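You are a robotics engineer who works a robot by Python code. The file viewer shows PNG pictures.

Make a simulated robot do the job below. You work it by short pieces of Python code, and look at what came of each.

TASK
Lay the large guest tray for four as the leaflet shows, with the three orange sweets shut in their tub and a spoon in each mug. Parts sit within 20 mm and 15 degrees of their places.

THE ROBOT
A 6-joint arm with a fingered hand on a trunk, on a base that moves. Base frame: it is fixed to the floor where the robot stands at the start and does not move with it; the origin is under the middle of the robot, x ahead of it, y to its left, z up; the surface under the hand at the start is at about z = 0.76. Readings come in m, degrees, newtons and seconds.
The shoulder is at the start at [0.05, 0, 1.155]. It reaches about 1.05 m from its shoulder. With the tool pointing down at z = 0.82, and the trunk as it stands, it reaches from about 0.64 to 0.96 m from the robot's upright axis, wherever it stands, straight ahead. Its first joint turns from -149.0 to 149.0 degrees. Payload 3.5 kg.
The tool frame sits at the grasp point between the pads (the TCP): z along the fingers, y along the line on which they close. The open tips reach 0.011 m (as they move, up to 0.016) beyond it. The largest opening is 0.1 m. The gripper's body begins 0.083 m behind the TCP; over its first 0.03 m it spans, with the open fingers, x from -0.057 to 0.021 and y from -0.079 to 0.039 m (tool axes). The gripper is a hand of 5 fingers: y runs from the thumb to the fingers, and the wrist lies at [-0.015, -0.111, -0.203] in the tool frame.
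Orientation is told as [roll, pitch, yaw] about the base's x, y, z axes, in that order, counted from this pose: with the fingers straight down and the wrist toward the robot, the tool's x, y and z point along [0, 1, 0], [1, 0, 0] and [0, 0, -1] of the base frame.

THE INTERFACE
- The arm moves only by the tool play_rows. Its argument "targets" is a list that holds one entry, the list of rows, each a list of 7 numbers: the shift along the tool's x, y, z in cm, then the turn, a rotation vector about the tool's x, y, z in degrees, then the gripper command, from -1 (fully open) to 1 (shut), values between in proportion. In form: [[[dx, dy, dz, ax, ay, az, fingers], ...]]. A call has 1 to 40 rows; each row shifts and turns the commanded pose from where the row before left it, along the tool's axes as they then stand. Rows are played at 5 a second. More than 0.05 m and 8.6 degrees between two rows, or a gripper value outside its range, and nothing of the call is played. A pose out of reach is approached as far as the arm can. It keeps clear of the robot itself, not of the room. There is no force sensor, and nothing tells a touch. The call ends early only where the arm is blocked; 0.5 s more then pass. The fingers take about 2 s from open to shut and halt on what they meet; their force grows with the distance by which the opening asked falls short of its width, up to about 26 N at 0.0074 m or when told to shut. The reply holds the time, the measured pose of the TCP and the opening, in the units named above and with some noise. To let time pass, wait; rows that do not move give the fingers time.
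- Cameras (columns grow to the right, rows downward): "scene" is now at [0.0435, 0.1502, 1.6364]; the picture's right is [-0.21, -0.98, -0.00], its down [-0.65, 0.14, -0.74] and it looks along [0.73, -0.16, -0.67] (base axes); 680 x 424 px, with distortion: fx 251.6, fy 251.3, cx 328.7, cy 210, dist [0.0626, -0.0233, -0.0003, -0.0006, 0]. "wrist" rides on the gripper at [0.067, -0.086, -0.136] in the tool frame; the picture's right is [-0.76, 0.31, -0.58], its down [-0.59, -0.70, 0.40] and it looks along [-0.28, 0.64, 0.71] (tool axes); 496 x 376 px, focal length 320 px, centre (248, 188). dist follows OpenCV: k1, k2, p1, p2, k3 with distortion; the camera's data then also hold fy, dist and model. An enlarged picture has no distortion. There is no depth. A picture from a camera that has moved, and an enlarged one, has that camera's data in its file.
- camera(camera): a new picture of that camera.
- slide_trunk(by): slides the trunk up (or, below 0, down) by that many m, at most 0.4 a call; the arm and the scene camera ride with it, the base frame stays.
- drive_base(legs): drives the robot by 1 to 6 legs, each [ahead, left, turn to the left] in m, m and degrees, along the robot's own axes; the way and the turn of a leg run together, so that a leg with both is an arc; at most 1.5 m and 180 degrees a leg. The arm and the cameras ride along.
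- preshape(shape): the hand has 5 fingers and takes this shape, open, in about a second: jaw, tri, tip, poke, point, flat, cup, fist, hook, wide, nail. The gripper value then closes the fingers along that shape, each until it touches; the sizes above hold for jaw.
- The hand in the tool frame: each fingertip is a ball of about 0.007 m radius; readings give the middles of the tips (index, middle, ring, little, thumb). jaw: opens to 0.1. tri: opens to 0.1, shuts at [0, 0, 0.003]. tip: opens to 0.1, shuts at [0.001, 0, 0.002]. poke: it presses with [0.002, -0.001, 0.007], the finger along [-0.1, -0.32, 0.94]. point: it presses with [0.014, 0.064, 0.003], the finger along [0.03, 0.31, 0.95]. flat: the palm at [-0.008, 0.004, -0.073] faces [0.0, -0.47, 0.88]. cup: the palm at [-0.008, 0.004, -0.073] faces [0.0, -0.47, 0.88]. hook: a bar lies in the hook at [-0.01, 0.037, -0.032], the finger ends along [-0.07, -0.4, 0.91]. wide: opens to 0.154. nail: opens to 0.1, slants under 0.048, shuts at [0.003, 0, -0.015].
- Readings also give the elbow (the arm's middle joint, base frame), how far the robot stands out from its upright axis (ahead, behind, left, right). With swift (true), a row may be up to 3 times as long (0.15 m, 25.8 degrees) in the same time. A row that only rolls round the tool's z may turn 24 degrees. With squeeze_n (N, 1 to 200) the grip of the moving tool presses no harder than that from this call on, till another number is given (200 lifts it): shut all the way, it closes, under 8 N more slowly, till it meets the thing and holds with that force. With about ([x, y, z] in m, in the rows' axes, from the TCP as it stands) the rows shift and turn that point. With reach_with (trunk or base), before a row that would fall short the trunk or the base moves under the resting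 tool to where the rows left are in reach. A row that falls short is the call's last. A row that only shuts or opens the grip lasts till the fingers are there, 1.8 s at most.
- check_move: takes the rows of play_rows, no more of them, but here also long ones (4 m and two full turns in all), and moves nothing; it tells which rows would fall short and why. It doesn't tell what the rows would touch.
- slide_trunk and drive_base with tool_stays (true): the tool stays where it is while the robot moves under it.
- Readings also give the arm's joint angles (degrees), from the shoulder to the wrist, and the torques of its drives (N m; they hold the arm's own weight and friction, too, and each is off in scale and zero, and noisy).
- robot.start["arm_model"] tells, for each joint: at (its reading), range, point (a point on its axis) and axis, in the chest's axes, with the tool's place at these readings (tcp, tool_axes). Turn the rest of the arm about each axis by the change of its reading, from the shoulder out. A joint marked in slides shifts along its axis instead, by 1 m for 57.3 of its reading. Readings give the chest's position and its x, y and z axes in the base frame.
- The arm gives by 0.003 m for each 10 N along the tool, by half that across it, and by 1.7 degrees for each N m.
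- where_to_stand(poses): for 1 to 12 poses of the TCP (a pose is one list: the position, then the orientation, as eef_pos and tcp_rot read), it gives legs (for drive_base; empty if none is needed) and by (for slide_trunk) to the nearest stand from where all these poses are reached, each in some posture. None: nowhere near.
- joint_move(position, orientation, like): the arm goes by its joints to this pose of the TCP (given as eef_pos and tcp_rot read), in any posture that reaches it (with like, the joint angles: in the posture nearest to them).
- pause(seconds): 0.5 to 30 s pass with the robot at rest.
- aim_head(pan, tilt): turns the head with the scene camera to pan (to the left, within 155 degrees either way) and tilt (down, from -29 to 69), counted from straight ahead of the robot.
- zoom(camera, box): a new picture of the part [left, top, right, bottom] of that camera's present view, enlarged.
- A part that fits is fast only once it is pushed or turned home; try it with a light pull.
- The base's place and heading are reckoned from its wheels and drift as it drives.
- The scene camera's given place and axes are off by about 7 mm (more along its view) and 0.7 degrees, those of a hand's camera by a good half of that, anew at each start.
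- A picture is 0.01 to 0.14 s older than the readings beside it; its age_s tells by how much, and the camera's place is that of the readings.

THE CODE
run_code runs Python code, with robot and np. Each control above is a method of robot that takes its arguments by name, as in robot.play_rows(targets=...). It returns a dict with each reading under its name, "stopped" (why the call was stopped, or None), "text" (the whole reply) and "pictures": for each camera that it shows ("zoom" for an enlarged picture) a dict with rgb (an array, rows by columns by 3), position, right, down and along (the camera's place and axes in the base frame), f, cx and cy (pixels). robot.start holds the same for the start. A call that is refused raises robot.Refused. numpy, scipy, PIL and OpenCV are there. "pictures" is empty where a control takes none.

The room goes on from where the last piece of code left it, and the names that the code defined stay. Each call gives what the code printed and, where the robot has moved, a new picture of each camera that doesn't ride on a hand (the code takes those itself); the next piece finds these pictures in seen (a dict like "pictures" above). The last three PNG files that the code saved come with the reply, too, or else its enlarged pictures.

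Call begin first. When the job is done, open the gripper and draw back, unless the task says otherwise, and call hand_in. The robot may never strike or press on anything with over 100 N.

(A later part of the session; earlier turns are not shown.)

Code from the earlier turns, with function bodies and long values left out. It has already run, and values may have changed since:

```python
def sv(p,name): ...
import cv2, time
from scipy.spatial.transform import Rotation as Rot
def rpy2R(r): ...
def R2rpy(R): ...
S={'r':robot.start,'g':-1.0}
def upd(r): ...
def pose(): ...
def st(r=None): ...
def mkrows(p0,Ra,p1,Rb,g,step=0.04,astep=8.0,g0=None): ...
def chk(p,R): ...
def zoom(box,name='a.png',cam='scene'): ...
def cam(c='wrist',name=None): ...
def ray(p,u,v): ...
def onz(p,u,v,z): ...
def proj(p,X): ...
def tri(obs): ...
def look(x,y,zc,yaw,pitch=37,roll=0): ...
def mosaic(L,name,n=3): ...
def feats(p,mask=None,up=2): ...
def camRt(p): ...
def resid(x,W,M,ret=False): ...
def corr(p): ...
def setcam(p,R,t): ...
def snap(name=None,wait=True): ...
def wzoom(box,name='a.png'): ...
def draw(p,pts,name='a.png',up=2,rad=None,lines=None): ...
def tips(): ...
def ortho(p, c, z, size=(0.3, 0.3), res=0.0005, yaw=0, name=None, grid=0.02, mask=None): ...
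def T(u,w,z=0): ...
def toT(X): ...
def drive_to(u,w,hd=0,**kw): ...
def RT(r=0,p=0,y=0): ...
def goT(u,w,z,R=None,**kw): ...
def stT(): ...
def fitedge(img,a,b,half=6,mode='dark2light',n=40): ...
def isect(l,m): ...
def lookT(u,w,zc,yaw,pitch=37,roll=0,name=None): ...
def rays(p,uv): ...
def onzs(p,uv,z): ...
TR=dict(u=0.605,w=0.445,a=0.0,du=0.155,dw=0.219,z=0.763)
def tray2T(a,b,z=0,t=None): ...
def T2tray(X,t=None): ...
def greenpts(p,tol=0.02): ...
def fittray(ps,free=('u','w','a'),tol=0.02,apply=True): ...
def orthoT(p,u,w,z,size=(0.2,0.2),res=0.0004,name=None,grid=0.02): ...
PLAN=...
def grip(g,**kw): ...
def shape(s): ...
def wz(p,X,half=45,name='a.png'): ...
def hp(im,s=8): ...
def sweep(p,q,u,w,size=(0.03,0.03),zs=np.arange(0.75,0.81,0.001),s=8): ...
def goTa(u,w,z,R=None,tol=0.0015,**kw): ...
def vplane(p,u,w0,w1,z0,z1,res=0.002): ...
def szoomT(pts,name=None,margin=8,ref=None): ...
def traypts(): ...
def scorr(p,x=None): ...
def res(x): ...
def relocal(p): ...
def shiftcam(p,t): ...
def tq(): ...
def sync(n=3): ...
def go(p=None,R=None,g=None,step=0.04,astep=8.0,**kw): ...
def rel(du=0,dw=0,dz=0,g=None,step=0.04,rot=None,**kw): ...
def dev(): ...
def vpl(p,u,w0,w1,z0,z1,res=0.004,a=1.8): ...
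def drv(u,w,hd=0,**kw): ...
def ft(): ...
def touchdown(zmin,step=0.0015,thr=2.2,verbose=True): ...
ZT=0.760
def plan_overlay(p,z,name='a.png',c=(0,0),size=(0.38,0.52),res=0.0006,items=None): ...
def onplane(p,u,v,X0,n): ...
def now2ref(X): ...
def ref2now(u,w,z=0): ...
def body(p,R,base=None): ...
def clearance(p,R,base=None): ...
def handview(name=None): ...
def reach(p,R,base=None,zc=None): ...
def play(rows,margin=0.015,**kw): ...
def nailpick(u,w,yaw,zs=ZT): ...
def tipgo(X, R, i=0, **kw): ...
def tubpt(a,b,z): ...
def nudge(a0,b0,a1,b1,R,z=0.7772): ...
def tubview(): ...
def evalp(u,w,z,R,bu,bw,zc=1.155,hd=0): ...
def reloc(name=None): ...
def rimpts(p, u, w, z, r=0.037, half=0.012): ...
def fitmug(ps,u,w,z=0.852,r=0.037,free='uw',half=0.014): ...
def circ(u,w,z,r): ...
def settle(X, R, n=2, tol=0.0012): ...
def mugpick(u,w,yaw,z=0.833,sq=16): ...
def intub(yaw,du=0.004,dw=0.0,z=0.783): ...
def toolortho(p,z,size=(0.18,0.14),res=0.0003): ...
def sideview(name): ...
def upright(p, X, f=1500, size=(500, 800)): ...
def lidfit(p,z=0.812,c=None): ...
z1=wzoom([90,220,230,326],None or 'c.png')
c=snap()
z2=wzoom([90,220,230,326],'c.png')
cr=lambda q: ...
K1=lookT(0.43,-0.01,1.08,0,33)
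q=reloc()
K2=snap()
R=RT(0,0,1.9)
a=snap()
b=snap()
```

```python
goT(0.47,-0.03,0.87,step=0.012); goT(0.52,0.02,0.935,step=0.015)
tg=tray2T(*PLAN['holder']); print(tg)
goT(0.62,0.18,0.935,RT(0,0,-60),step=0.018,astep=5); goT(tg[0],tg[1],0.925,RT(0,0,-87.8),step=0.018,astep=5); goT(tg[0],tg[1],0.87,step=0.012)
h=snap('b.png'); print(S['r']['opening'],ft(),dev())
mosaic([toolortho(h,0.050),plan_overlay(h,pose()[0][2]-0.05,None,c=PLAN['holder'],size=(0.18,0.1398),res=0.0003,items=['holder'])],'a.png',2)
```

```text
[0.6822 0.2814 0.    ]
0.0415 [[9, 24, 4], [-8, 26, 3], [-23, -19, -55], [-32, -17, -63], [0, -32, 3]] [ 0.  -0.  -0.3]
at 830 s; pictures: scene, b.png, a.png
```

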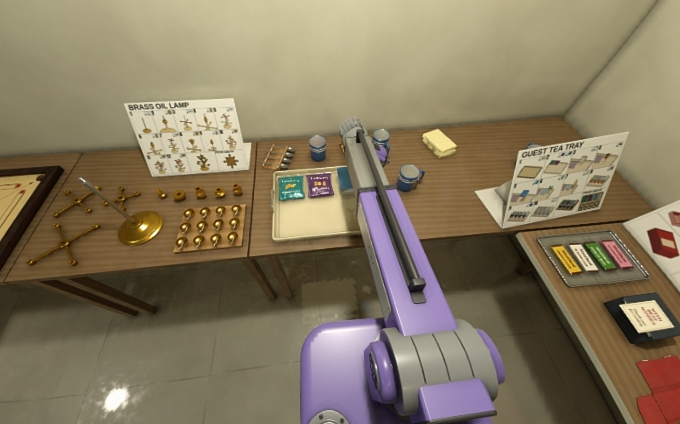

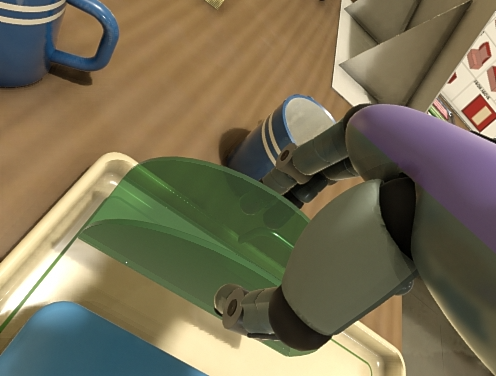

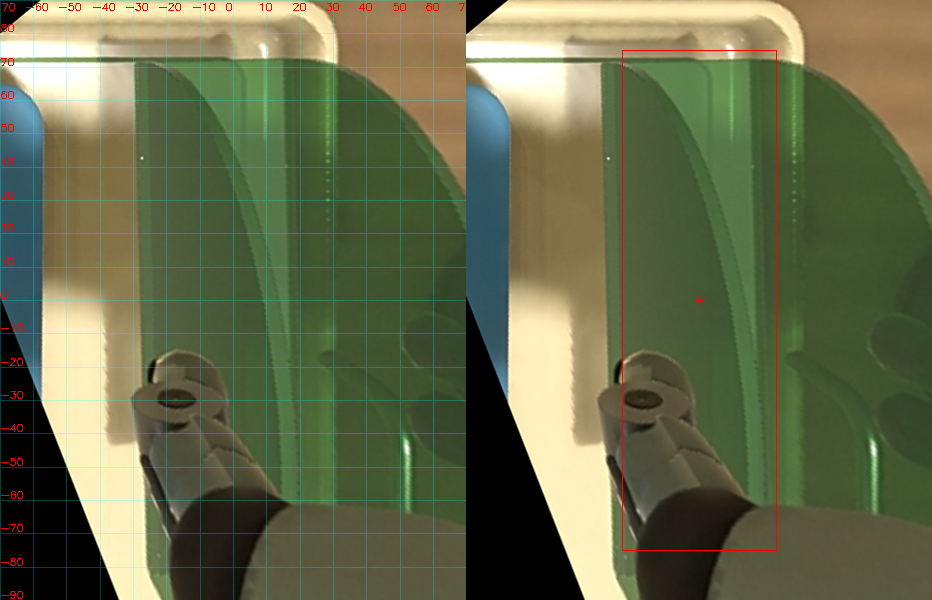

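```python
rel(du=0.0025,dw=-0.004,rot=[0,0,-1.3]); p=toT(S['c'][0]); goT(p[0],p[1],0.825,step=0.007); print(dev(),tq()[1])
touchdown(0.812,thr=1.6); rel(dz=0.001)
grip(-0.2,squeeze_n=200); print(S['r']['opening']); rel(dz=0.05,step=0.008); rel(dz=0.06)
h=lookT(0.66,0.29,1.10,-20,33); fittray([h],apply=False); plan_overlay(h,0.768,'a.png',c=(0.07,-0.15),size=(0.24,0.24),res=0.0004)
N1=lookT(0.74,0.0,1.12,-30,20); N2=lookT(0.70,-0.06,1.08,-10,5)
mosaic([N1,N2],'b.png',2)
```

```text
[-0.1  0.3  0.5] 16.18
z 0.8235 dev [1.5 0.5 0.4] dT2 -0.1 dT6 0.15
z 0.822 dev [-0.6  0.3  0.2] dT2 -0.4 dT6 -0.04
z 0.8205 dev [-1.3  1.4 -0.2] dT2 -0.2 dT6 0.02
z 0.819 dev [ 1.1  1.  -0.4] dT2 -0.0 dT6 -0.07
z 0.8175 dev [0.2 0.7 0.1] dT2 0.2 dT6 0.03
z 0.816 dev [0.3 0.2 1.8] dT2 0.1 dT6 0.08
z 0.8145 dev [0.1 0.1 2.9] dT2 2.8 dT6 0.1
0.06
{'u': 0.5964, 'w': 0.466, 'a': 2.736, 'du': 0.1539, 'dw': 0.2191, 'z': 0.7681} far/near/left/right [126  13   0 625] med 0.00092
Traceback (most recent call last):
  File "code104", line 5, in <module>
    N1=lookT(0.74,0.0,1.12,-30,20); N2=lookT(0.70,-0.06,1.08,-10,5)
  File "code18", line 4, in lookT
    X=T(u,w); p,R=look(X[0],X[1],zc,yaw+TH,pitch,roll); r=go(p,R)
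                                                          ~~^^^^^
  File "code33", line 28, in go
    return play(mkrows(p0,Ra,p,R,S['g'] if g is None else g,step,astep),**kw)
  File "code56", line 14, in play
    if L<min(0.487,L0-0.001) or L>max(0.812,L0+0.001) or a>114.5: raise RuntimeError('reach %s %s at %s'%(L,a,toT(p)))
                                                                  ^^^^^^^^^^^^^^^^^^^^^^^^^^^^^^^^^^^^^^^^^^^^^^^^^^^^
RuntimeError: reach 0.815 77.0 at [ 0.7221 -0.0391  0.9596]
at 843 s; pictures: scene, a.png
```

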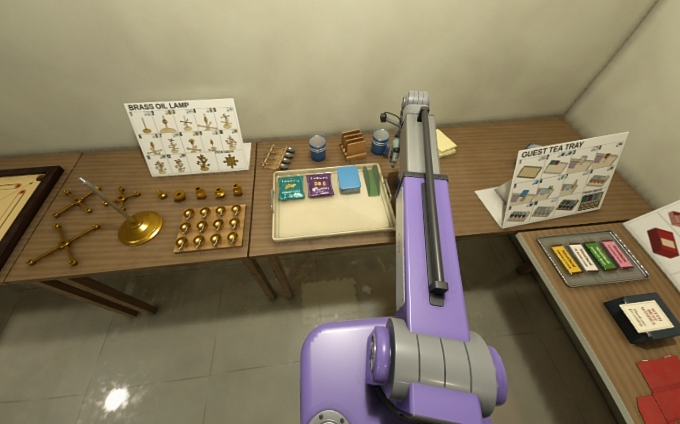

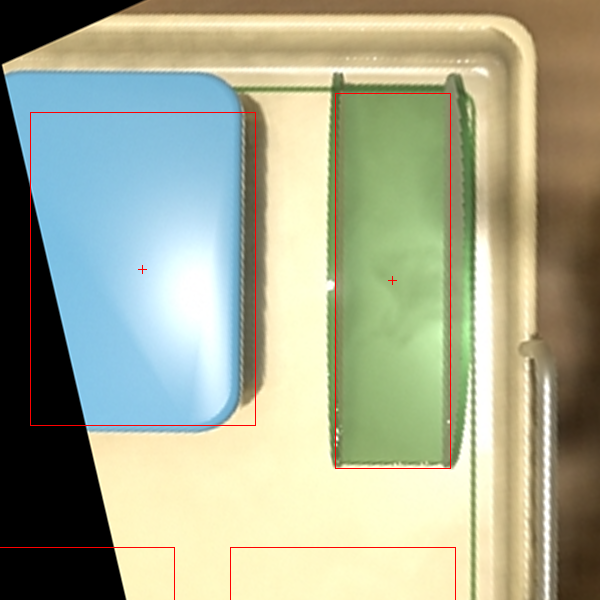

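```python
goT(0.66,0.25,1.0,RT(0,15,-20)); shape('wide'); drv(0.09,0.28)
goT(0.78,-0.02,1.0,RT(0,15,-40)); q=reloc()
N1=lookT(0.88,-0.06,1.10,-50,30); stT()
goT(0.87,-0.09,0.89,RT(0,0,-70)); N2=snap(); 
goT(0.80,-0.13,0.88,RT(0,-5,-40)); N3=snap(); nz=wz(N3,T(0.87,-0.1,0.78),90,'c.png')
mosaic([N1,N2,N3],'b.png')
mosaic([orthoT(q_,0.90,-0.09,0.794,(0.2,0.2),0.0004,grid=0.01) for q_ in (N1,N2,N3)],'a.png')
```

```text
base T [0.0892 0.2823] 1.3000000000000007 None
{'u': 0.5957, 'w': 0.4661, 'a': 2.4264, 'du': 0.1539, 'dw': 0.2191, 'z': 0.7681} far/near/left/right [ 124 1472  507  457] med 0.00074
T [ 0.8289 -0.1084  0.9388] rpy [ -0.1  30.2 -49.7] open 0.153 J [32.0, 91.1, 0.0, 17.8, -2.3, -84.6, 19.0] stop None t 852.1
at 856 s; pictures: scene, c.png, b.png, a.png
```

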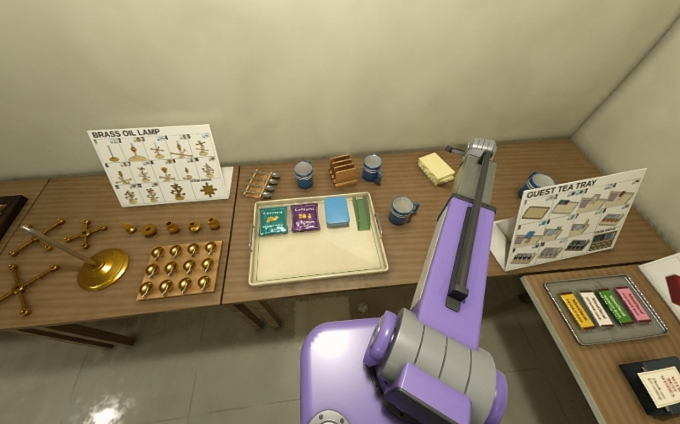

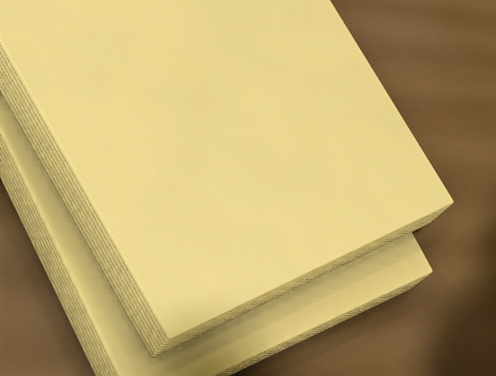

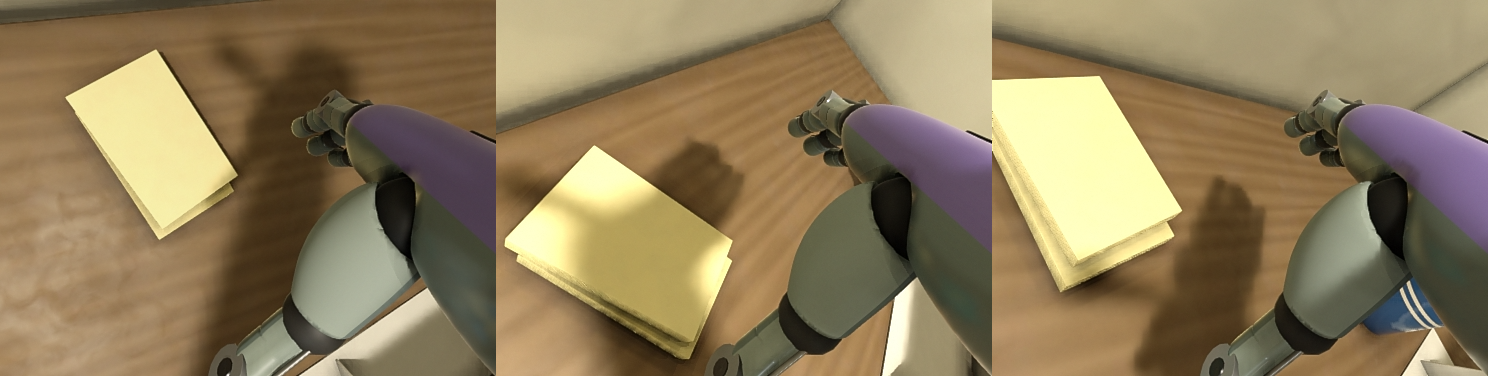

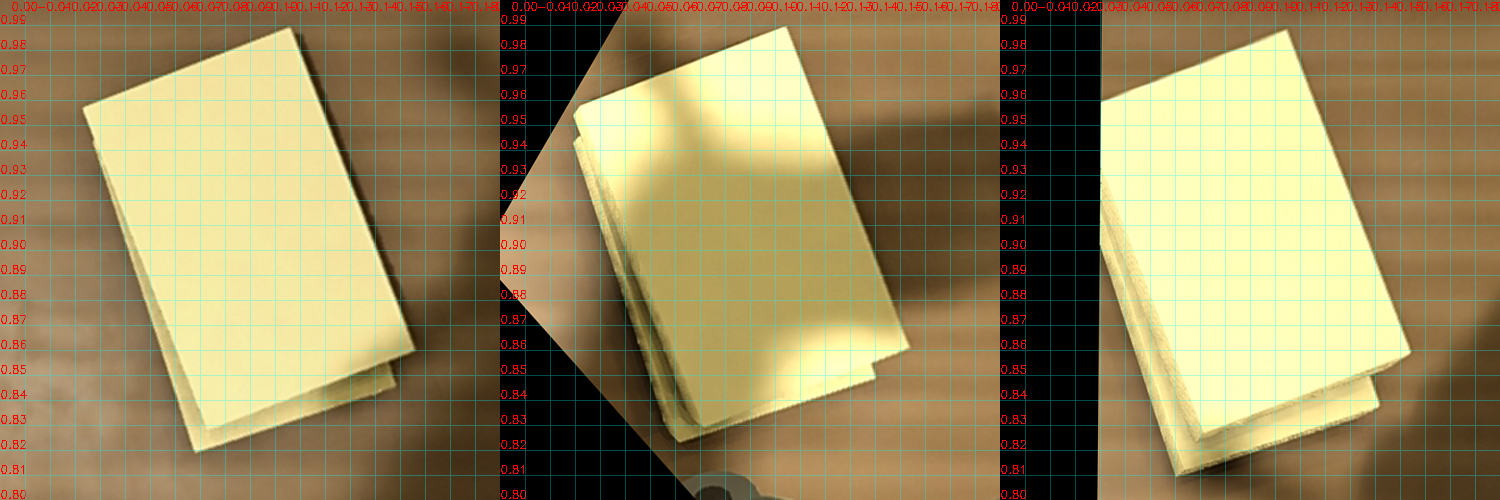

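```python
print(evalp(0.4135,-0.02,0.77,RT(0,0,-177.6),0.089,0.282),evalp(0.4135,-0.02,0.88,RT(0,0,-177.6),0.089,0.282),evalp(0.9085,-0.0895,0.77,RT(0,0,-69),0.089,0.282))
R=RT(0,0,-68.9); grip(-0.45)
X=T(0.9085,-0.0895,0)+R@np.array([0.004,0,0])
go(X+[0,0,0.86],R,step=0.02); settle(X+[0,0,0.82],R); print(S['r']['opening'],ft())
go(X+[0,0,0.7885],step=0.006); print(dev(),tq()[1])
grip(1,squeeze_n=6); a=snap(); print(S['r']['opening'],ft())
rel(dz=0.02,step=0.004); b=snap(); print(S['r']['opening'],ft()); mosaic([a,b],'a.png',2)
```

```text
((0.511, 98.9), (0.072, 0.467)) ((0.483, 110.2), (0.084, 0.467)) ((0.788, 54.9), (0.185, 0.088))
0.1112 [[6, 60, -4], [-11, 62, 1], [-27, 63, -2], [-43, 58, -24], [0, -64, 0]]
[ 0.4 -0.1 -0.2] 18.3
0.0895 [[6, 50, 1], [-11, 49, 4], [-28, 48, 0], [-43, 46, -18], [1, -51, 2]]
0.0906 [[6, 51, 1], [-11, 49, 3], [-26, 48, 0], [-43, 46, -18], [1, -52, 3]]
at 868 s; pictures: scene, a.png
```

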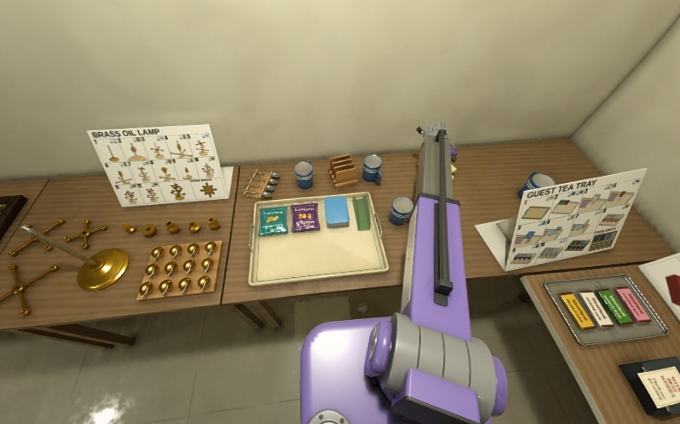

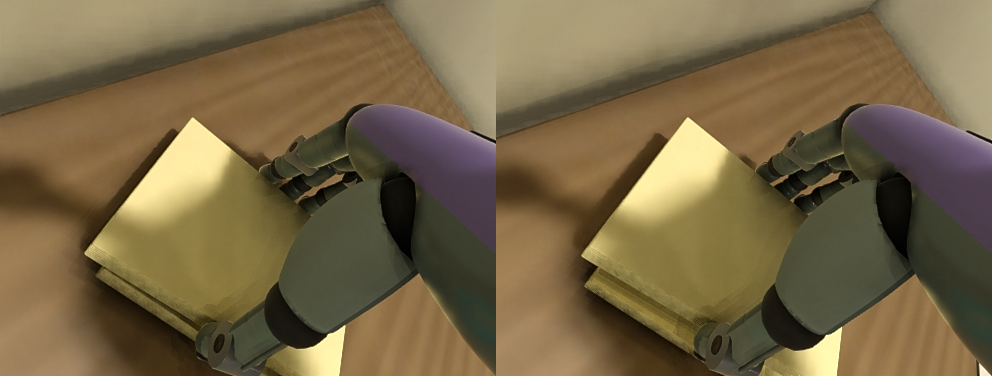

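```python
rel(dz=0.075,step=0.012)
goT(0.72,-0.06,0.885,RT(0,0,-115),step=0.018,astep=5); goT(0.55,-0.03,0.86,RT(0,0,-165),step=0.018,astep=5); goT(0.47,-0.02,0.81,RT(0,0,-177.6),step=0.015,astep=5)
h=snap('b.png'); stT(); print(ft())
mosaic([toolortho(h,-0.0055),orthoT(h,0.44,0.0-0.04,ZT+0.002,(0.18,0.1398),0.0003,grid=0.01)],'a.png',2)
```

```text
T [ 0.4717 -0.0212  0.8105] rpy [ -0.2   0.  182.4] open 0.0876 J [34.2, 74.9, 0.0, 3.5, -21.0, -105.3, 144.6] stop None t 878.0
[[6, 51, 1], [-11, 50, 4], [-27, 50, 1], [-43, 46, -18], [-1, -51, 3]]
at 878 s; pictures: scene, b.png, a.png
```

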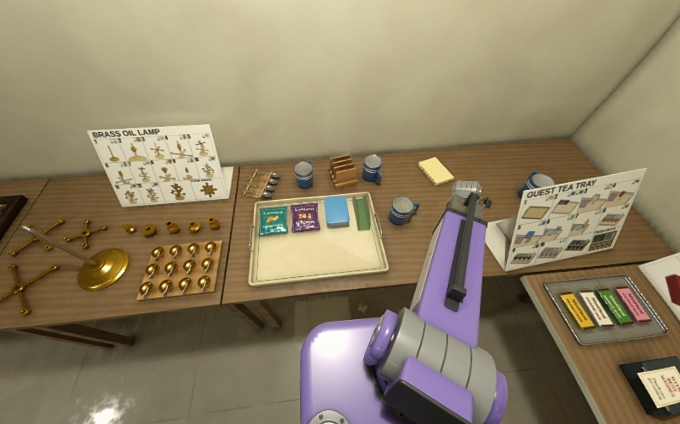

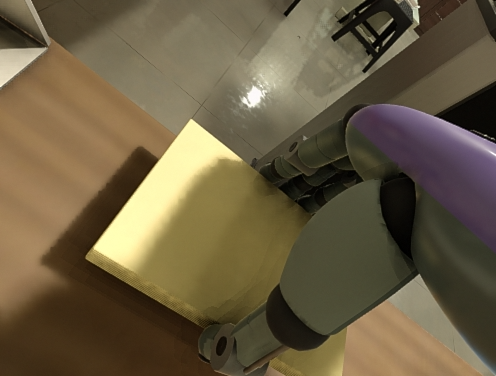

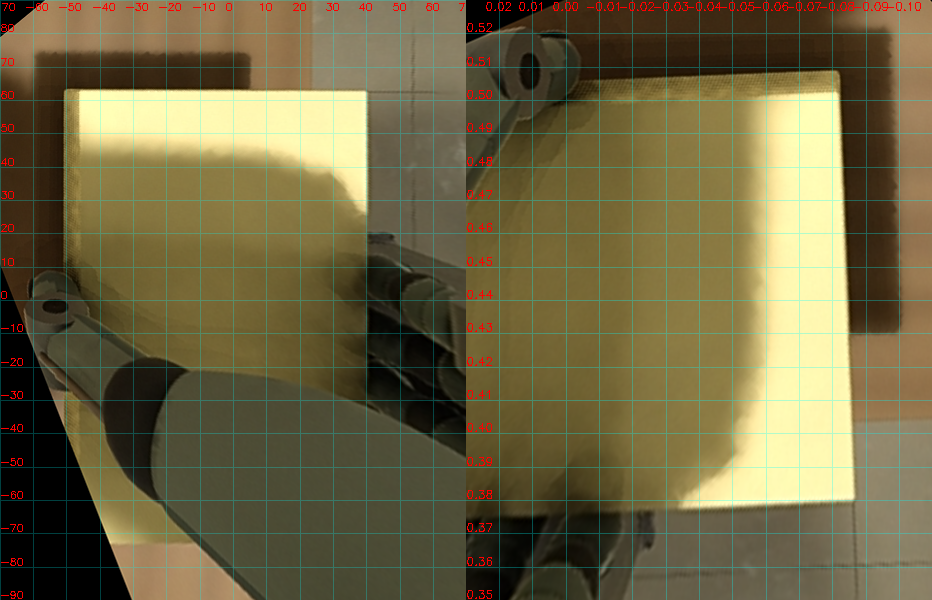

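```python
goT(0.4125,-0.026,0.795,step=0.012); settle(T(0.4125,-0.026,0.785),RT(0,0,-177.6)); goT(0.4125,-0.026,0.779,step=0.005)
touchdown(0.766,thr=1.3); rel(dz=0.001); P1=pose()
grip(-0.5,squeeze_n=200); rel(dz=0.04,step=0.008); h1=snap('b.png')
goT(0.55,-0.03,0.87,RT(0,0,-165)); goT(0.72,-0.06,0.885,RT(0,0,-115)); goT(0.88,-0.088,0.87,RT(0,0,-71.4)); h=snap()
mosaic([orthoT(h1,0.42,-0.02,0.777,(0.2,0.2),0.0004,grid=0.01),orthoT(h,0.90,-0.09,0.777,(0.2,0.2),0.0004,grid=0.01)],'a.png',2)
```

```text
z 0.7775 dev [-0.5  2.5 -0.6] dT2 0.5 dT6 -0.02
z 0.776 dev [-0.8  2.  -2. ] dT2 0.5 dT6 0.0
z 0.7745 dev [ 0.5  1.9 -0. ] dT2 0.9 dT6 -0.08
z 0.773 dev [ 0.8  2.3 -0.2] dT2 1.8 dT6 -0.36
at 897 s; pictures: scene, b.png, a.png
```

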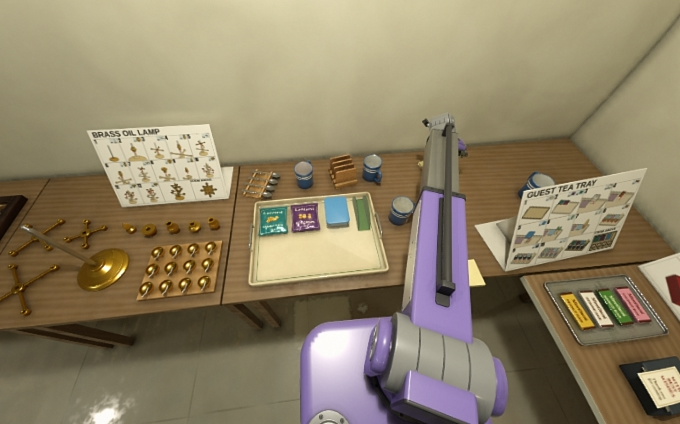

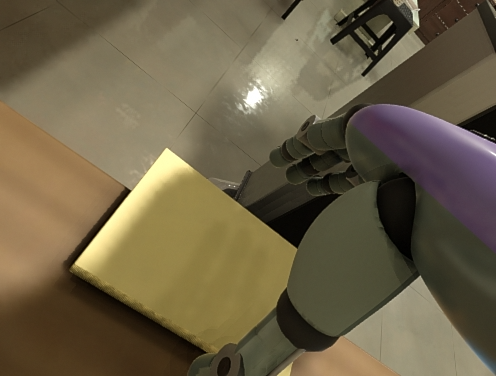

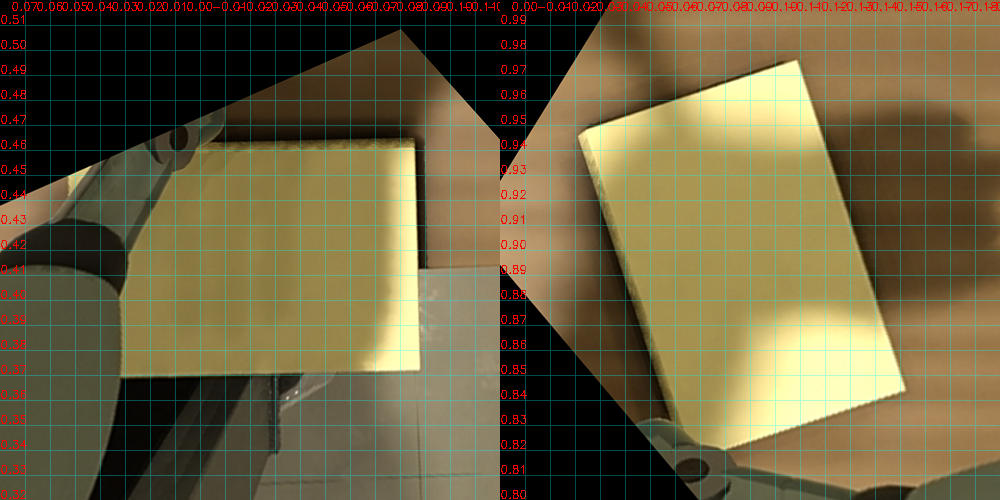

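```python
R=RT(0,0,-71.9); grip(-0.45)
X=T(0.896,-0.088,0)+R@np.array([0.004,0,0])
go(X+[0,0,0.82],R,step=0.02); settle(X+[0,0,0.80],R); go(X+[0,0,0.773],step=0.006); print(dev(),tq()[1])
grip(1,squeeze_n=6); a=snap(); print(S['r']['opening'],ft(),dev())
rel(dz=0.02,step=0.004); b=snap(); print(S['r']['opening'],ft())
if S['r']['opening']>0.075:
    rel(dz=0.09,step=0.012)
    goT(0.72,-0.06,0.885,RT(0,0,-115),step=0.018,astep=5); goT(0.55,-0.03,0.86,RT(0,0,-165),step=0.018,astep=5); goT(0.43,-0.024,0.825,RT(0,0,-178.5),step=0.015,astep=5)
    settle(T(0.4128,-0.023,0.805),RT(0,0,-178.5)); h=snap(); print(ft(),dev())
    mosaic([a,b,h],'b.png'); mosaic([toolortho(h,-0.004),orthoT(h,0.42,-0.04,pose()[0][2]+0.004,(0.18,0.1398),0.0003,grid=0.01)],'a.png',2)
```

```text
[1.7 1.5 2.6] 18.1
0.0914 [[7, 52, 1], [-11, 48, 3], [-28, 51, 0], [-43, 46, -17], [1, -52, 4]] [1.7 1.5 2.5]
0.0924 [[6, 51, 1], [-11, 49, 3], [-27, 48, 1], [-43, 46, -17], [0, -52, 3]]
[[6, 51, 1], [-11, 48, 4], [-27, 49, 1], [-43, 46, -17], [0, -52, 2]] [-0.8  0.6  0.1]
at 922 s; pictures: scene, b.png, a.png
```

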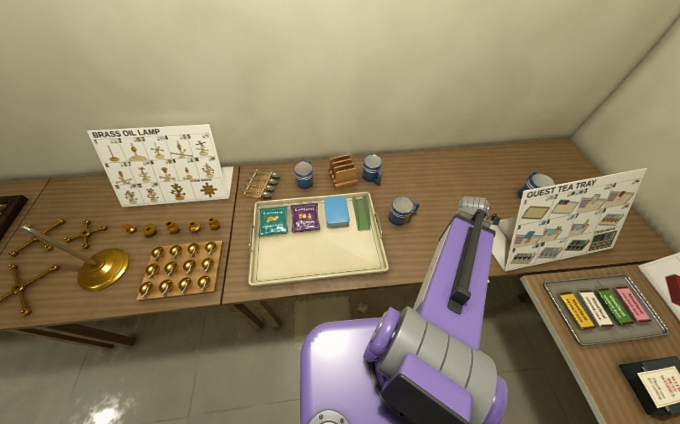

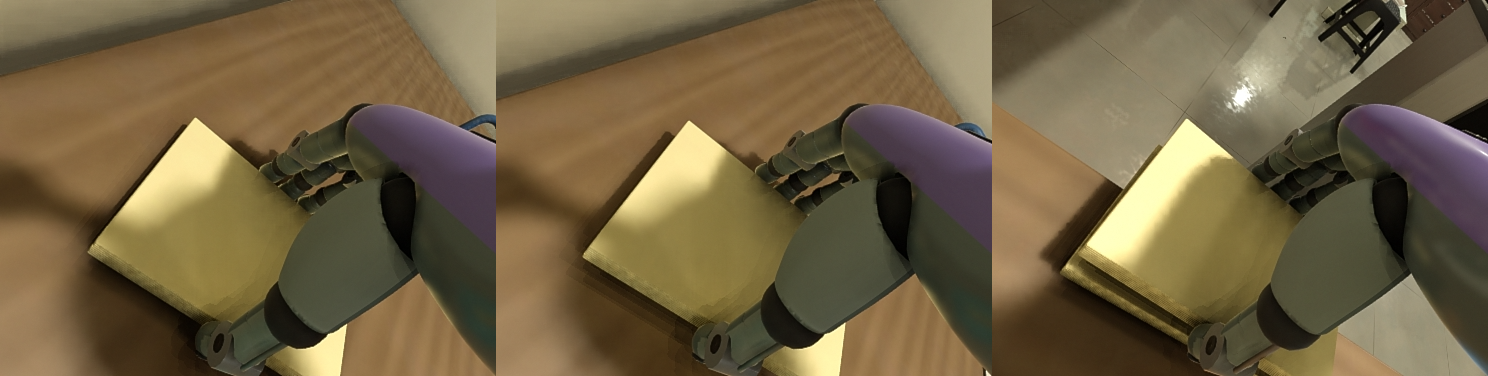

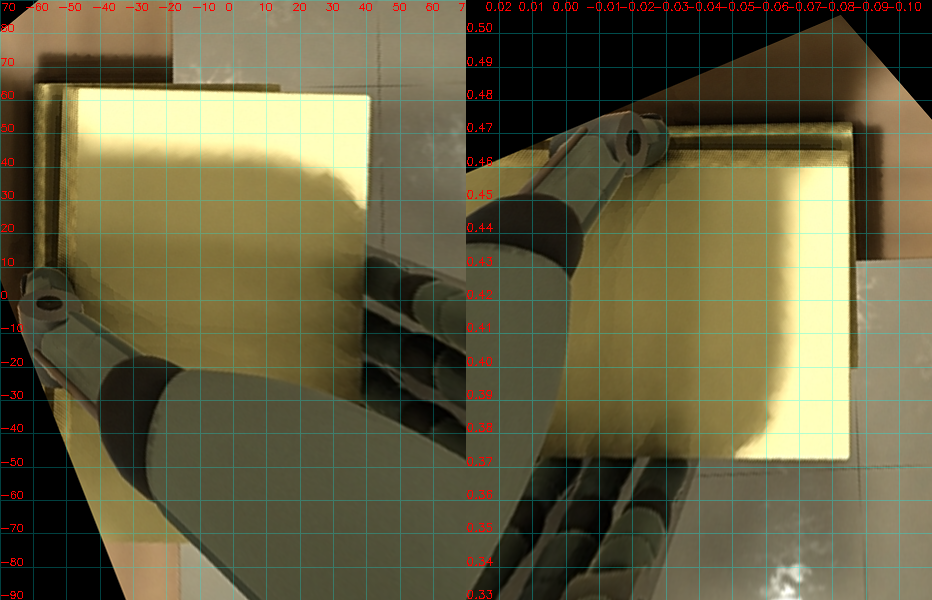

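```python
rel(du=-0.0008,dw=-0.0015,rot=[0,0,1.5]); rel(dz=-0.007,step=0.004)
touchdown(0.785,thr=1.3); rel(dz=0.001)
grip(-0.5,squeeze_n=200); rel(dz=0.04,step=0.008); h1=snap()
goT(0.46,-0.04,0.87,RT(0,0,-170)); h2=snap()
goT(0.56,0.0,0.90,RT(0,0,-120)); goT(0.66,0.02,0.95,RT(0,0,-60))
mosaic([h1,h2],'b.png',2); mosaic([orthoT(q_,0.42,-0.02,0.794,(0.2,0.2),0.0004,grid=0.01) for q_ in(h1,h2)],'a.png',2)
zt=scorr(szoomT([[0.415+a_,-0.018+b_,z] for a_ in(-.06,.06) for b_ in(-.09,.09) for z in(.75,.80)],'c.png',margin=2))
```

```text
z 0.7965 dev [-0.9  0.3  0.8] dT2 0.2 dT6 -0.07
z 0.795 dev [-1.8  0.2 -0.7] dT2 -0.2 dT6 -0.01
z 0.7935 dev [-0.3  1.1 -1.2] dT2 -1.2 dT6 0.06
z 0.792 dev [-1.2  1.1 -1.6] dT2 -0.3 dT6 0.0
z 0.7905 dev [-1.5  1.4 -0.8] dT2 0.6 dT6 -0.17
z 0.789 dev [-1.4  1.5  0.4] dT2 0.8 dT6 -0.2
z 0.7875 dev [-1.1  1.1  1.1] dT2 1.5 dT6 -0.29
Traceback (most recent call last):
  File "code110", line 5, in <module>
    goT(0.56,0.0,0.90,RT(0,0,-120)); goT(0.66,0.02,0.95,RT(0,0,-60))
                                     ~~~^^^^^^^^^^^^^^^^^^^^^^^^^^^^
  File "code14", line 5, in goT
    def goT(u,w,z,R=None,**kw): return go(T(u,w,z),R,**kw)
                                       ~~^^^^^^^^^^^^^^^^^
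  File "code33", line 28, in go
    return play(mkrows(p0,Ra,p,R,S['g'] if g is None else g,step,astep),**kw)
  File "code56", line 14, in play
    if L<min(0.487,L0-0.001) or L>max(0.812,L0+0.001) or a>114.5: raise RuntimeError('reach %s %s at %s'%(L,a,toT(p)))
                                                                  ^^^^^^^^^^^^^^^^^^^^^^^^^^^^^^^^^^^^^^^^^^^^^^^^^^^^
RuntimeError: reach 0.485 75.7 at [0.61  0.01  0.925]
at 935 s; pictures: scene
```

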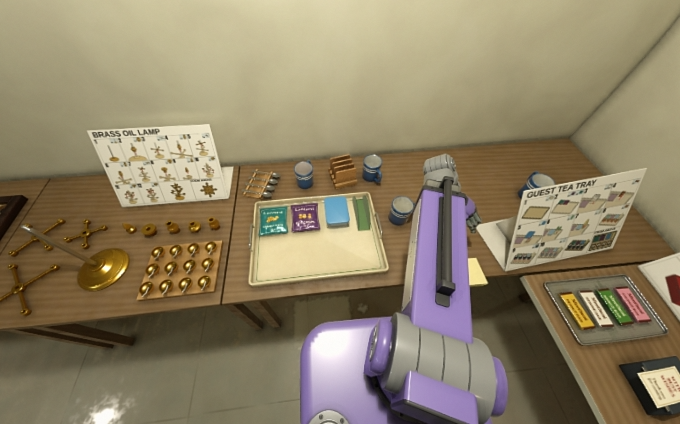

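```python
goT(0.70,0.03,0.96,RT(0,0,-90)); goT(0.76,0.28,0.98,RT(0,0,-10))
mosaic([h1,h2],'b.png',2); mosaic([orthoT(q_,0.42,-0.02,0.794,(0.2,0.2),0.0004,grid=0.01) for q_ in(h1,h2)],'a.png',2)
zt=scorr(szoomT([[0.415+a_,-0.018+b_,z] for a_ in(-.06,.06) for b_ in(-.09,.09) for z in(.75,.80)],'c.png',margin=2))
for bu,bw,zc in [(-0.25,0.35,1.155),(-0.3,0.3,1.155),(-0.2,0.4,1.155)]:
    print(bu,bw,[evalp(u,w_,z,RT(0,p_,y_),bu,bw,zc)[0] for u,w_,z,p_,y_ in [(0.383,-0.012,0.777,-90,1.5),(0.33,-0.012,0.777,-90,1.5),(0.35,-0.012,0.90,-90,1.5),(0.40,0,0.92,-45,1.5),(0.48,0,0.94,0,0),(0.682,0.28,0.85,0,-88)]])
```

```text
-0.25 0.35 [(0.728, 89.9), (0.702, 93.3), (0.633, 85.5), (0.557, 45.7), (0.677, 58.6), (0.871, 85.0)]
-0.3 0.3 [(0.732, 86.7), (0.702, 90.0), (0.635, 81.8), (0.562, 38.5), (0.695, 56.6), (0.924, 87.1)]
-0.2 0.4 [(0.732, 93.1), (0.709, 96.6), (0.64, 89.2), (0.561, 52.9), (0.665, 61.0), (0.82, 82.7)]
at 940 s; pictures: scene, b.png, a.png, c.png
```

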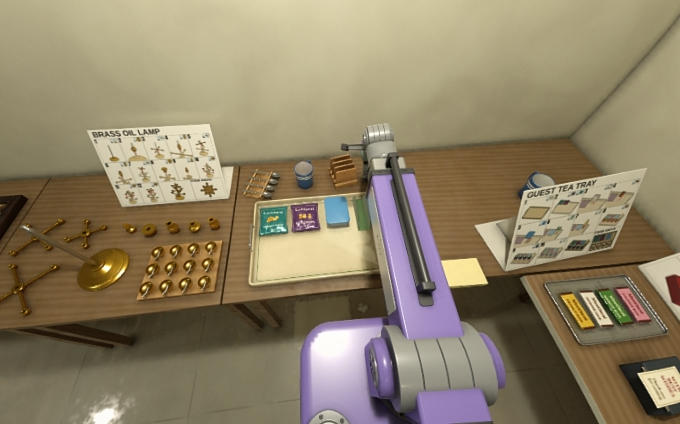

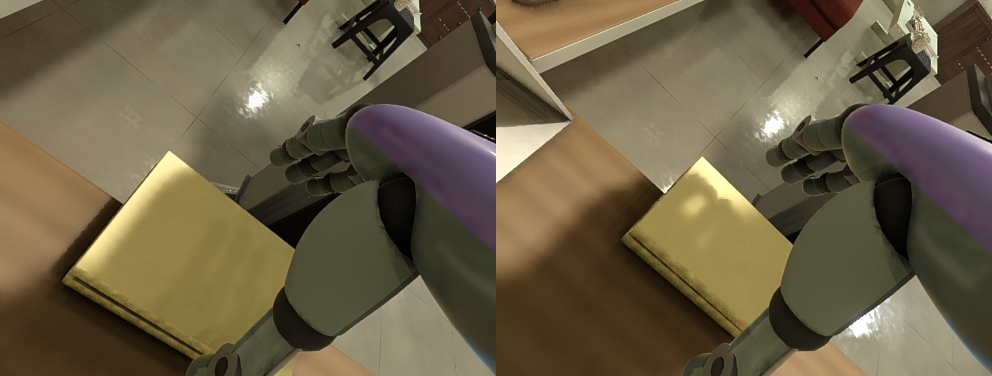

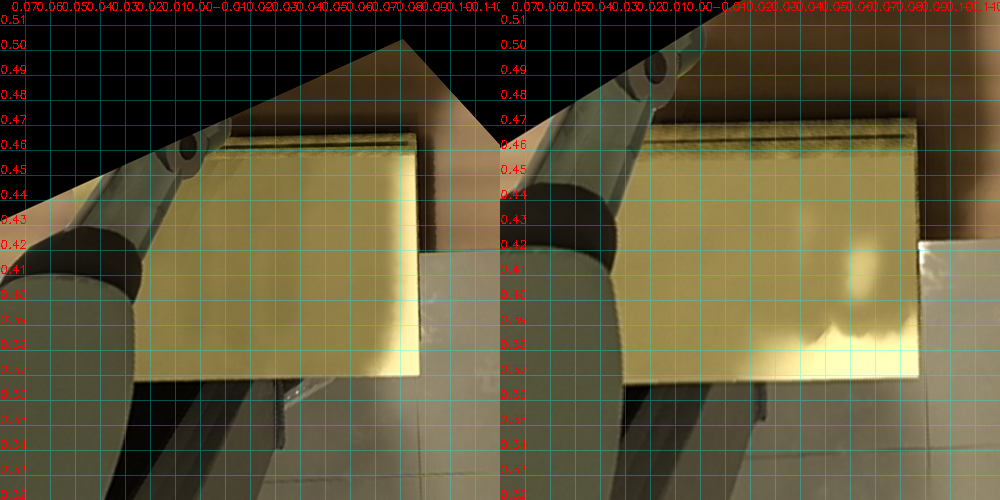

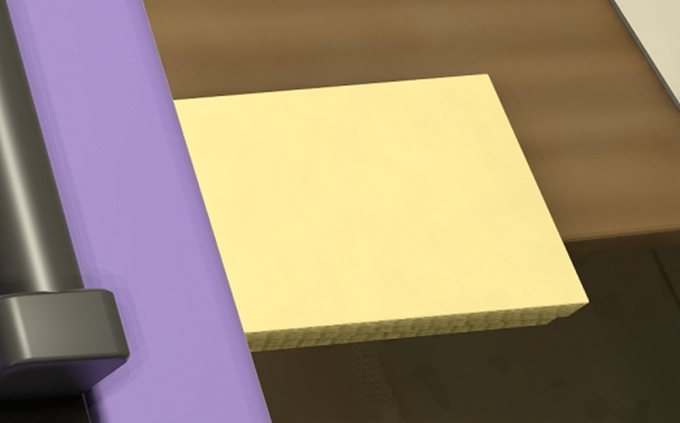

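```python
NAP=T2tray(np.array([0.3685,-0.018])); NAPa=1.5-TR['a']
shape('tri'); drv(-0.16,0.38); stT()
goT(0.50,0.05,1.0,RT(0,0,0),g=-0.2); q=reloc()
pn=tray2T(*NAP); print(pn,NAPa+TR['a'])
goT(0.47,0.0,0.92,RT(0,0,2)); goT(0.44,-0.02,0.87,RT(0,0,2)); h=snap(); orthoT(h,0.42,-0.02,0.793,(0.2,0.2),0.0004,name='a.png',grid=0.01)
p0,Ra=S['c']; rows=[]
for u,w_,z,p_ in [(0.37,-0.018,0.89,-45),(0.32,-0.018,0.84,-90),(0.32,-0.018,0.7765,-90),(0.378,-0.018,0.7765,-90)]:
    rows+=mkrows(p0,Ra,T(u,w_,z),RT(0,p_,2),-0.2); p0,Ra=T(u,w_,z),RT(0,p_,2); print(reach(p0,Ra),clearance(p0,Ra))
print(robot.check_move(targets=[rows])['text'])
```

```text
base T [-0.1589  0.3822] 0.0 None
T [0.5121 0.3647 0.9805] rpy [  0.1  -0.3 -11.1] open 0.0998 J [1.2, 93.3, 0.0, 1.4, -7.2, -56.8, 12.1] stop None t 943.8
{'u': 0.5947, 'w': 0.4712, 'a': 2.8681, 'du': 0.1539, 'dw': 0.2191, 'z': 0.7681} far/near/left/right [130   4 562 466] med 0.00071
[ 0.3712 -0.0146  0.    ] 1.9416942172285419
(0.534, 59.8) (0.138, 0.634)
(0.641, 97.8) (0.173, 0.723)
(0.685, 100.5) (0.163, 0.723)
(0.706, 96.4) (0.129, 0.665)
every row is in reach
fingertips at the last pose, as now bent (base frame): [[0.359, -0.123, 0.814], [0.355, -0.139, 0.814], [0.307, -0.141, 0.76], [0.297, -0.149, 0.761], [0.356, -0.13, 0.739]]
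at 949 s; pictures: scene, a.png
```

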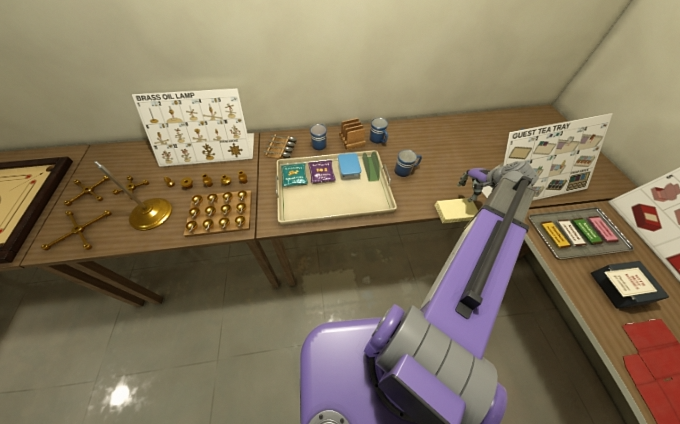

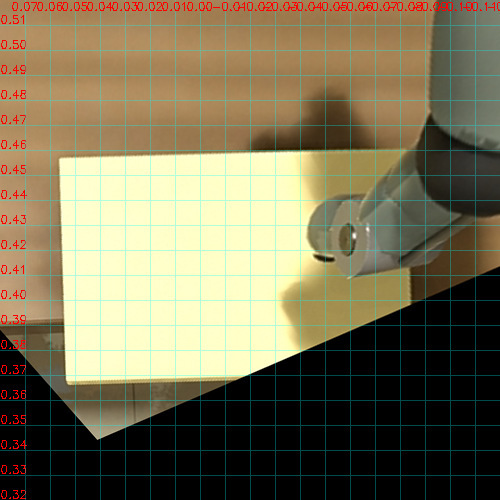

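```python
goT(0.37,-0.015,0.89,RT(0,-45,1.6)); goT(0.32,-0.015,0.84,RT(0,-90,1.6)); goT(0.33,-0.015,0.7765,step=0.015)
Rn=RT(0,-90,1.6); settle(T(0.345,-0.015,0.7765),Rn); print(S['r']['joint angles'],dev(),np.degrees(Rot.from_matrix(pose()[1]@Rn.T).as_rotvec()))
h=snap()
box=lambda u,z:[T(u+0.0019,-0.084,z),T(u-0.0019,0.054,z)]
draw(h,tips()[[0,1,4]],'a.png',lines=[box(0.3693,0.760),box(0.3693,0.793),box(0.400,0.760)]); print(toT(tips()))
```

```text
[59.2, 44.6, 0.0, 11.9, 135.2, -98.5, -141.6] [ 0.5  0.4 -1.1] [ 0.1573  0.1235 -0.1   ]
[[ 0.3494 -0.0071  0.8126]
 [ 0.3501 -0.0238  0.8126]
 [ 0.3052 -0.0398  0.7586]
 [ 0.2972 -0.0497  0.7593]
 [ 0.3492 -0.0146  0.7375]]
at 958 s; pictures: scene, a.png
```

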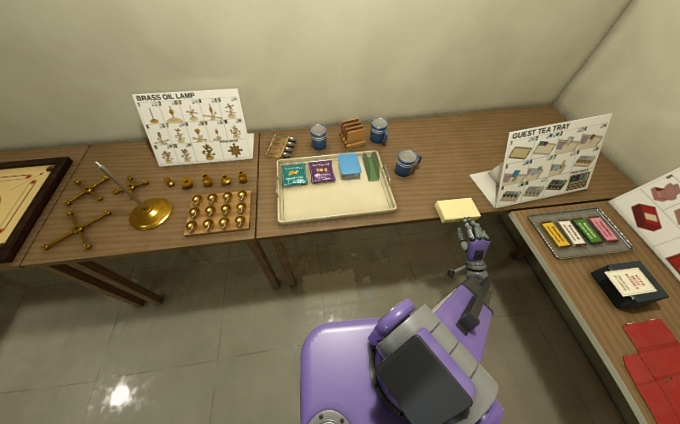

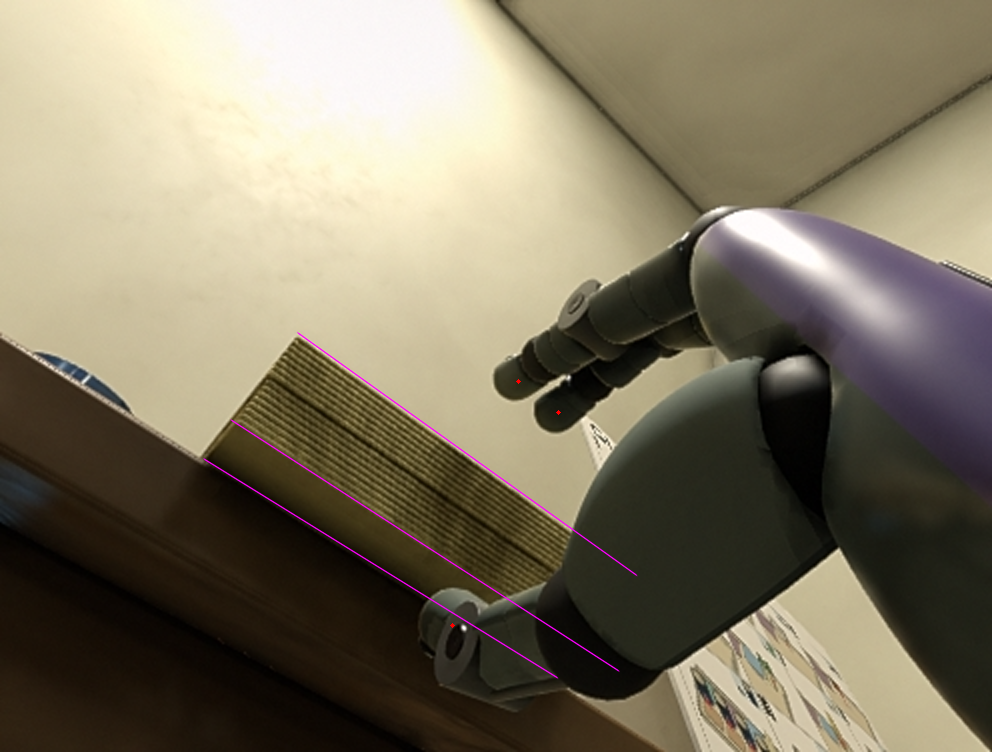

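```python
goT(0.379,-0.015,0.777,step=0.006); print(dev(),tq()); grip(0.15)
grip(1,squeeze_n=14); a=snap(); print(S['r']['opening'],ft(),dev())
rel(dz=0.015,step=0.003); b=snap(); print(S['r']['opening'],ft()); upd(robot.pause(seconds=2)); c=snap(); mosaic([a,b,c],'a.png')
zt=scorr(szoomT([[0.40+a_,-0.018+b_,z] for a_ in(-.08,.08) for b_ in(-.09,.09) for z in(.75,.82)],'c.png',margin=2))
```

```text
[ 0.7  0.5 -0.7] [-1.97, 10.63, -1.26, -19.21, 0.37, -0.68, -0.12]
0.0267 [[8, 20, 4], [-9, 20, 4], [-24, -19, -55], [-32, -17, -63], [1, -21, 3]] [ 0.7  0.4 -0.3]
0.0266 [[8, 20, 4], [-9, 20, 4], [-24, -19, -55], [-32, -17, -63], [1, -21, 3]]
at 972 s; pictures: scene, a.png, c.png
```

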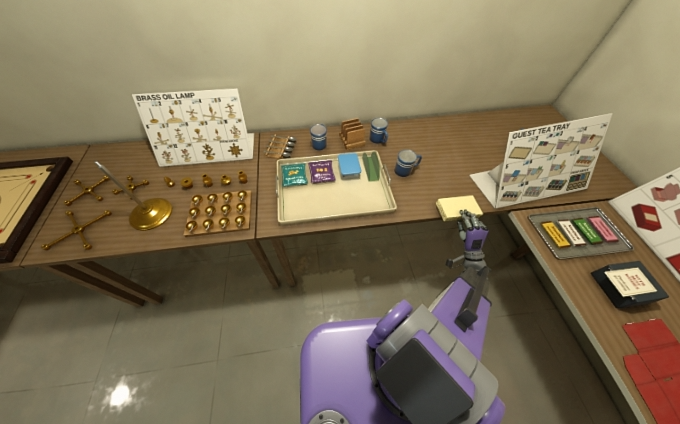

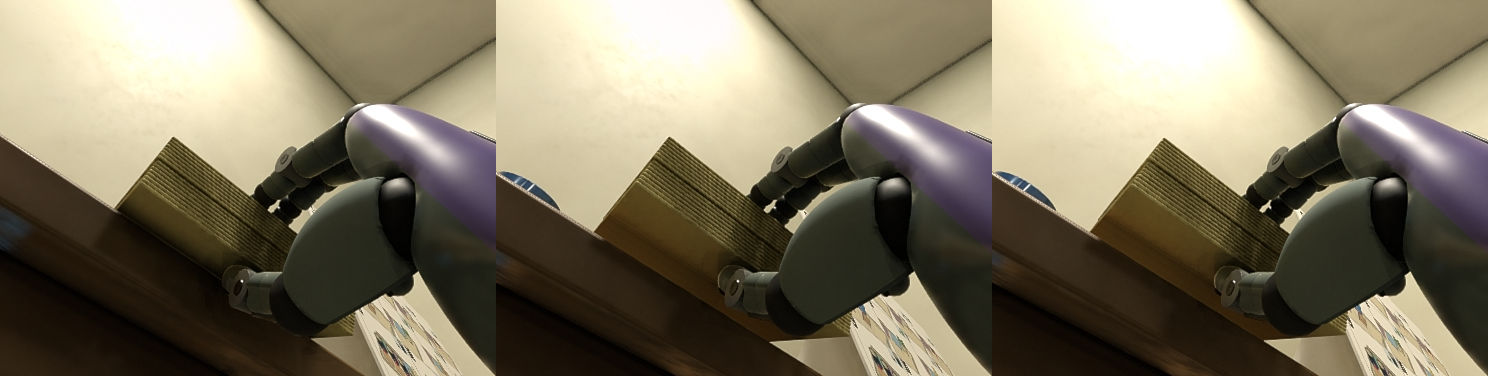

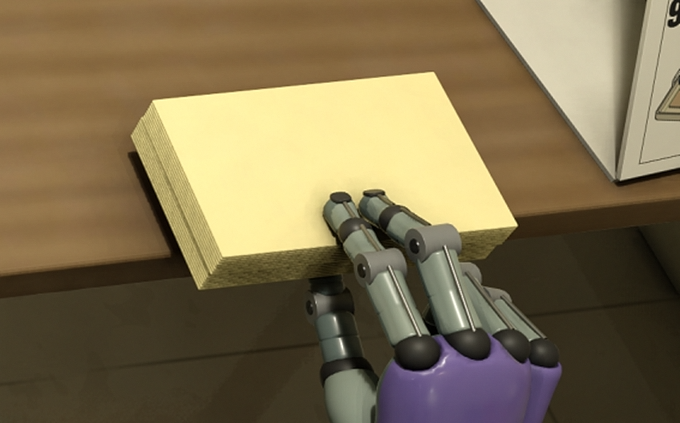

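```python
rel(dz=0.015,step=0.005)
for th_ in (22.5,45,67.5,90):
    a_=np.radians(th_); goT(0.458+0.03*th_/90-0.079*np.cos(a_),-0.015,0.807+0.079*np.sin(a_)-0.01*th_/90,RT(0,-90+th_,1.6),step=0.01,astep=3)
    print(th_,S['r']['opening'],S['r']['joint angles'])
h=snap('b.png'); print(ft())
mosaic([toolortho(h,-0.0105),toolortho(h,0.0785)],'a.png',2)
```

```text
22.5 0.0267 [57.2, 55.2, 0.0, 7.1, 120.7, -74.2, -133.4]
45 0.027 [54.1, 65.7, 0.0, 4.9, 96.9, -55.3, -113.9]
67.5 0.0273 [47.8, 76.2, 0.0, 5.7, 60.9, -48.5, -80.6]
90 0.0271 [40.5, 83.3, 0.0, 9.2, 28.1, -57.4, -51.7]
[[8, 20, 3], [-9, 20, 3], [-24, -19, -55], [-32, -17, -63], [0, -22, 2]]
at 984 s; pictures: scene, b.png, a.png
```

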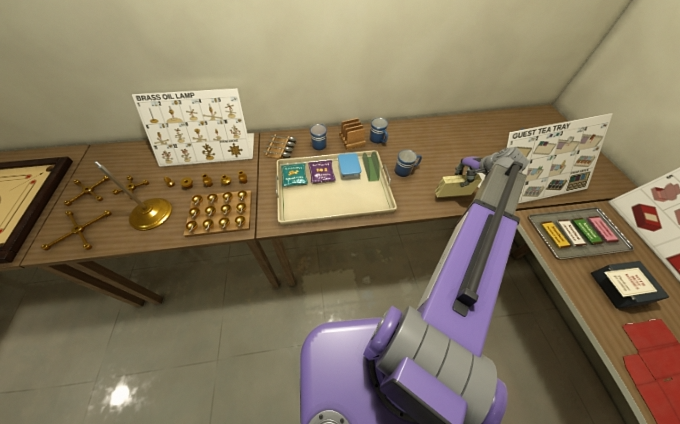

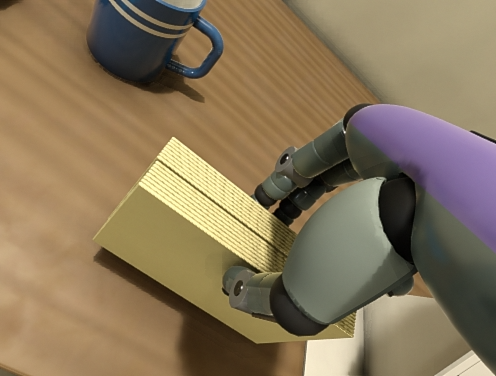

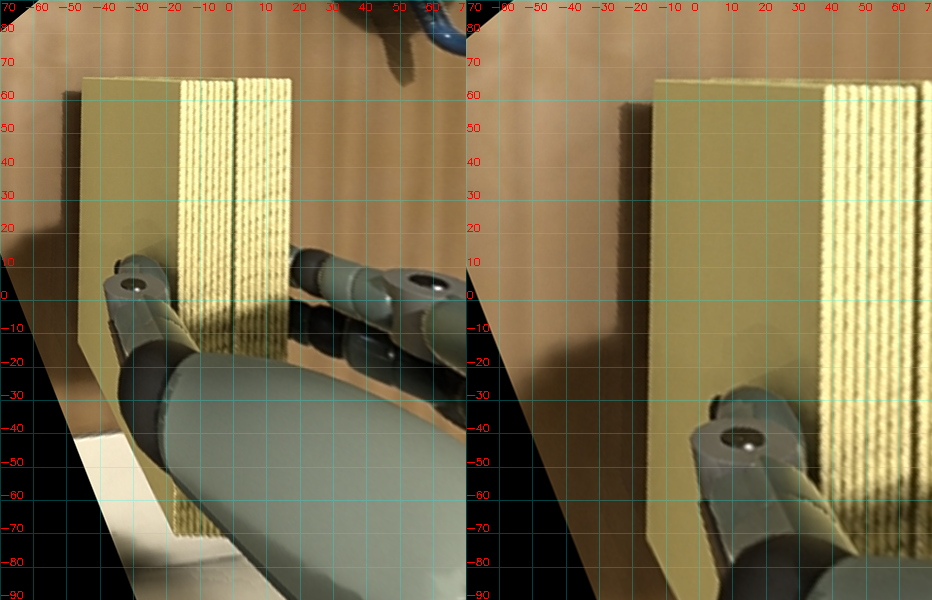

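```python
goT(0.49,0.03,0.96,step=0.015); drv(-0.07,0.38); print(S['r']['opening'])
goT(0.60,0.18,0.96,RT(0,0,-50),step=0.018,astep=5)
goT(0.60,0.23,0.95,RT(0,0,-87),step=0.018,astep=5); ha=snap()
goT(0.62,0.30,0.94,step=0.018); hb=snap()
fittray([ha,hb]); tg=tray2T(*PLAN['holder']); print(tg)
mosaic([ha,hb],'b.png',2)
mosaic([orthoT(q_,tg[0],tg[1],0.769,(0.2,0.1),0.00033,grid=0.01) for q_ in(ha,hb)],'a.png',2)
```

```text
base T [-0.0631  0.3807] 0.6000000000000014 None
0.0263
{'u': 0.5943, 'w': 0.4729, 'a': 2.8272, 'du': 0.1539, 'dw': 0.2191, 'z': 0.7681} far/near/left/right [ 19  71   0 316] med 0.00072
[0.6814 0.29   0.    ]
at 1001 s; pictures: scene, b.png, a.png
```

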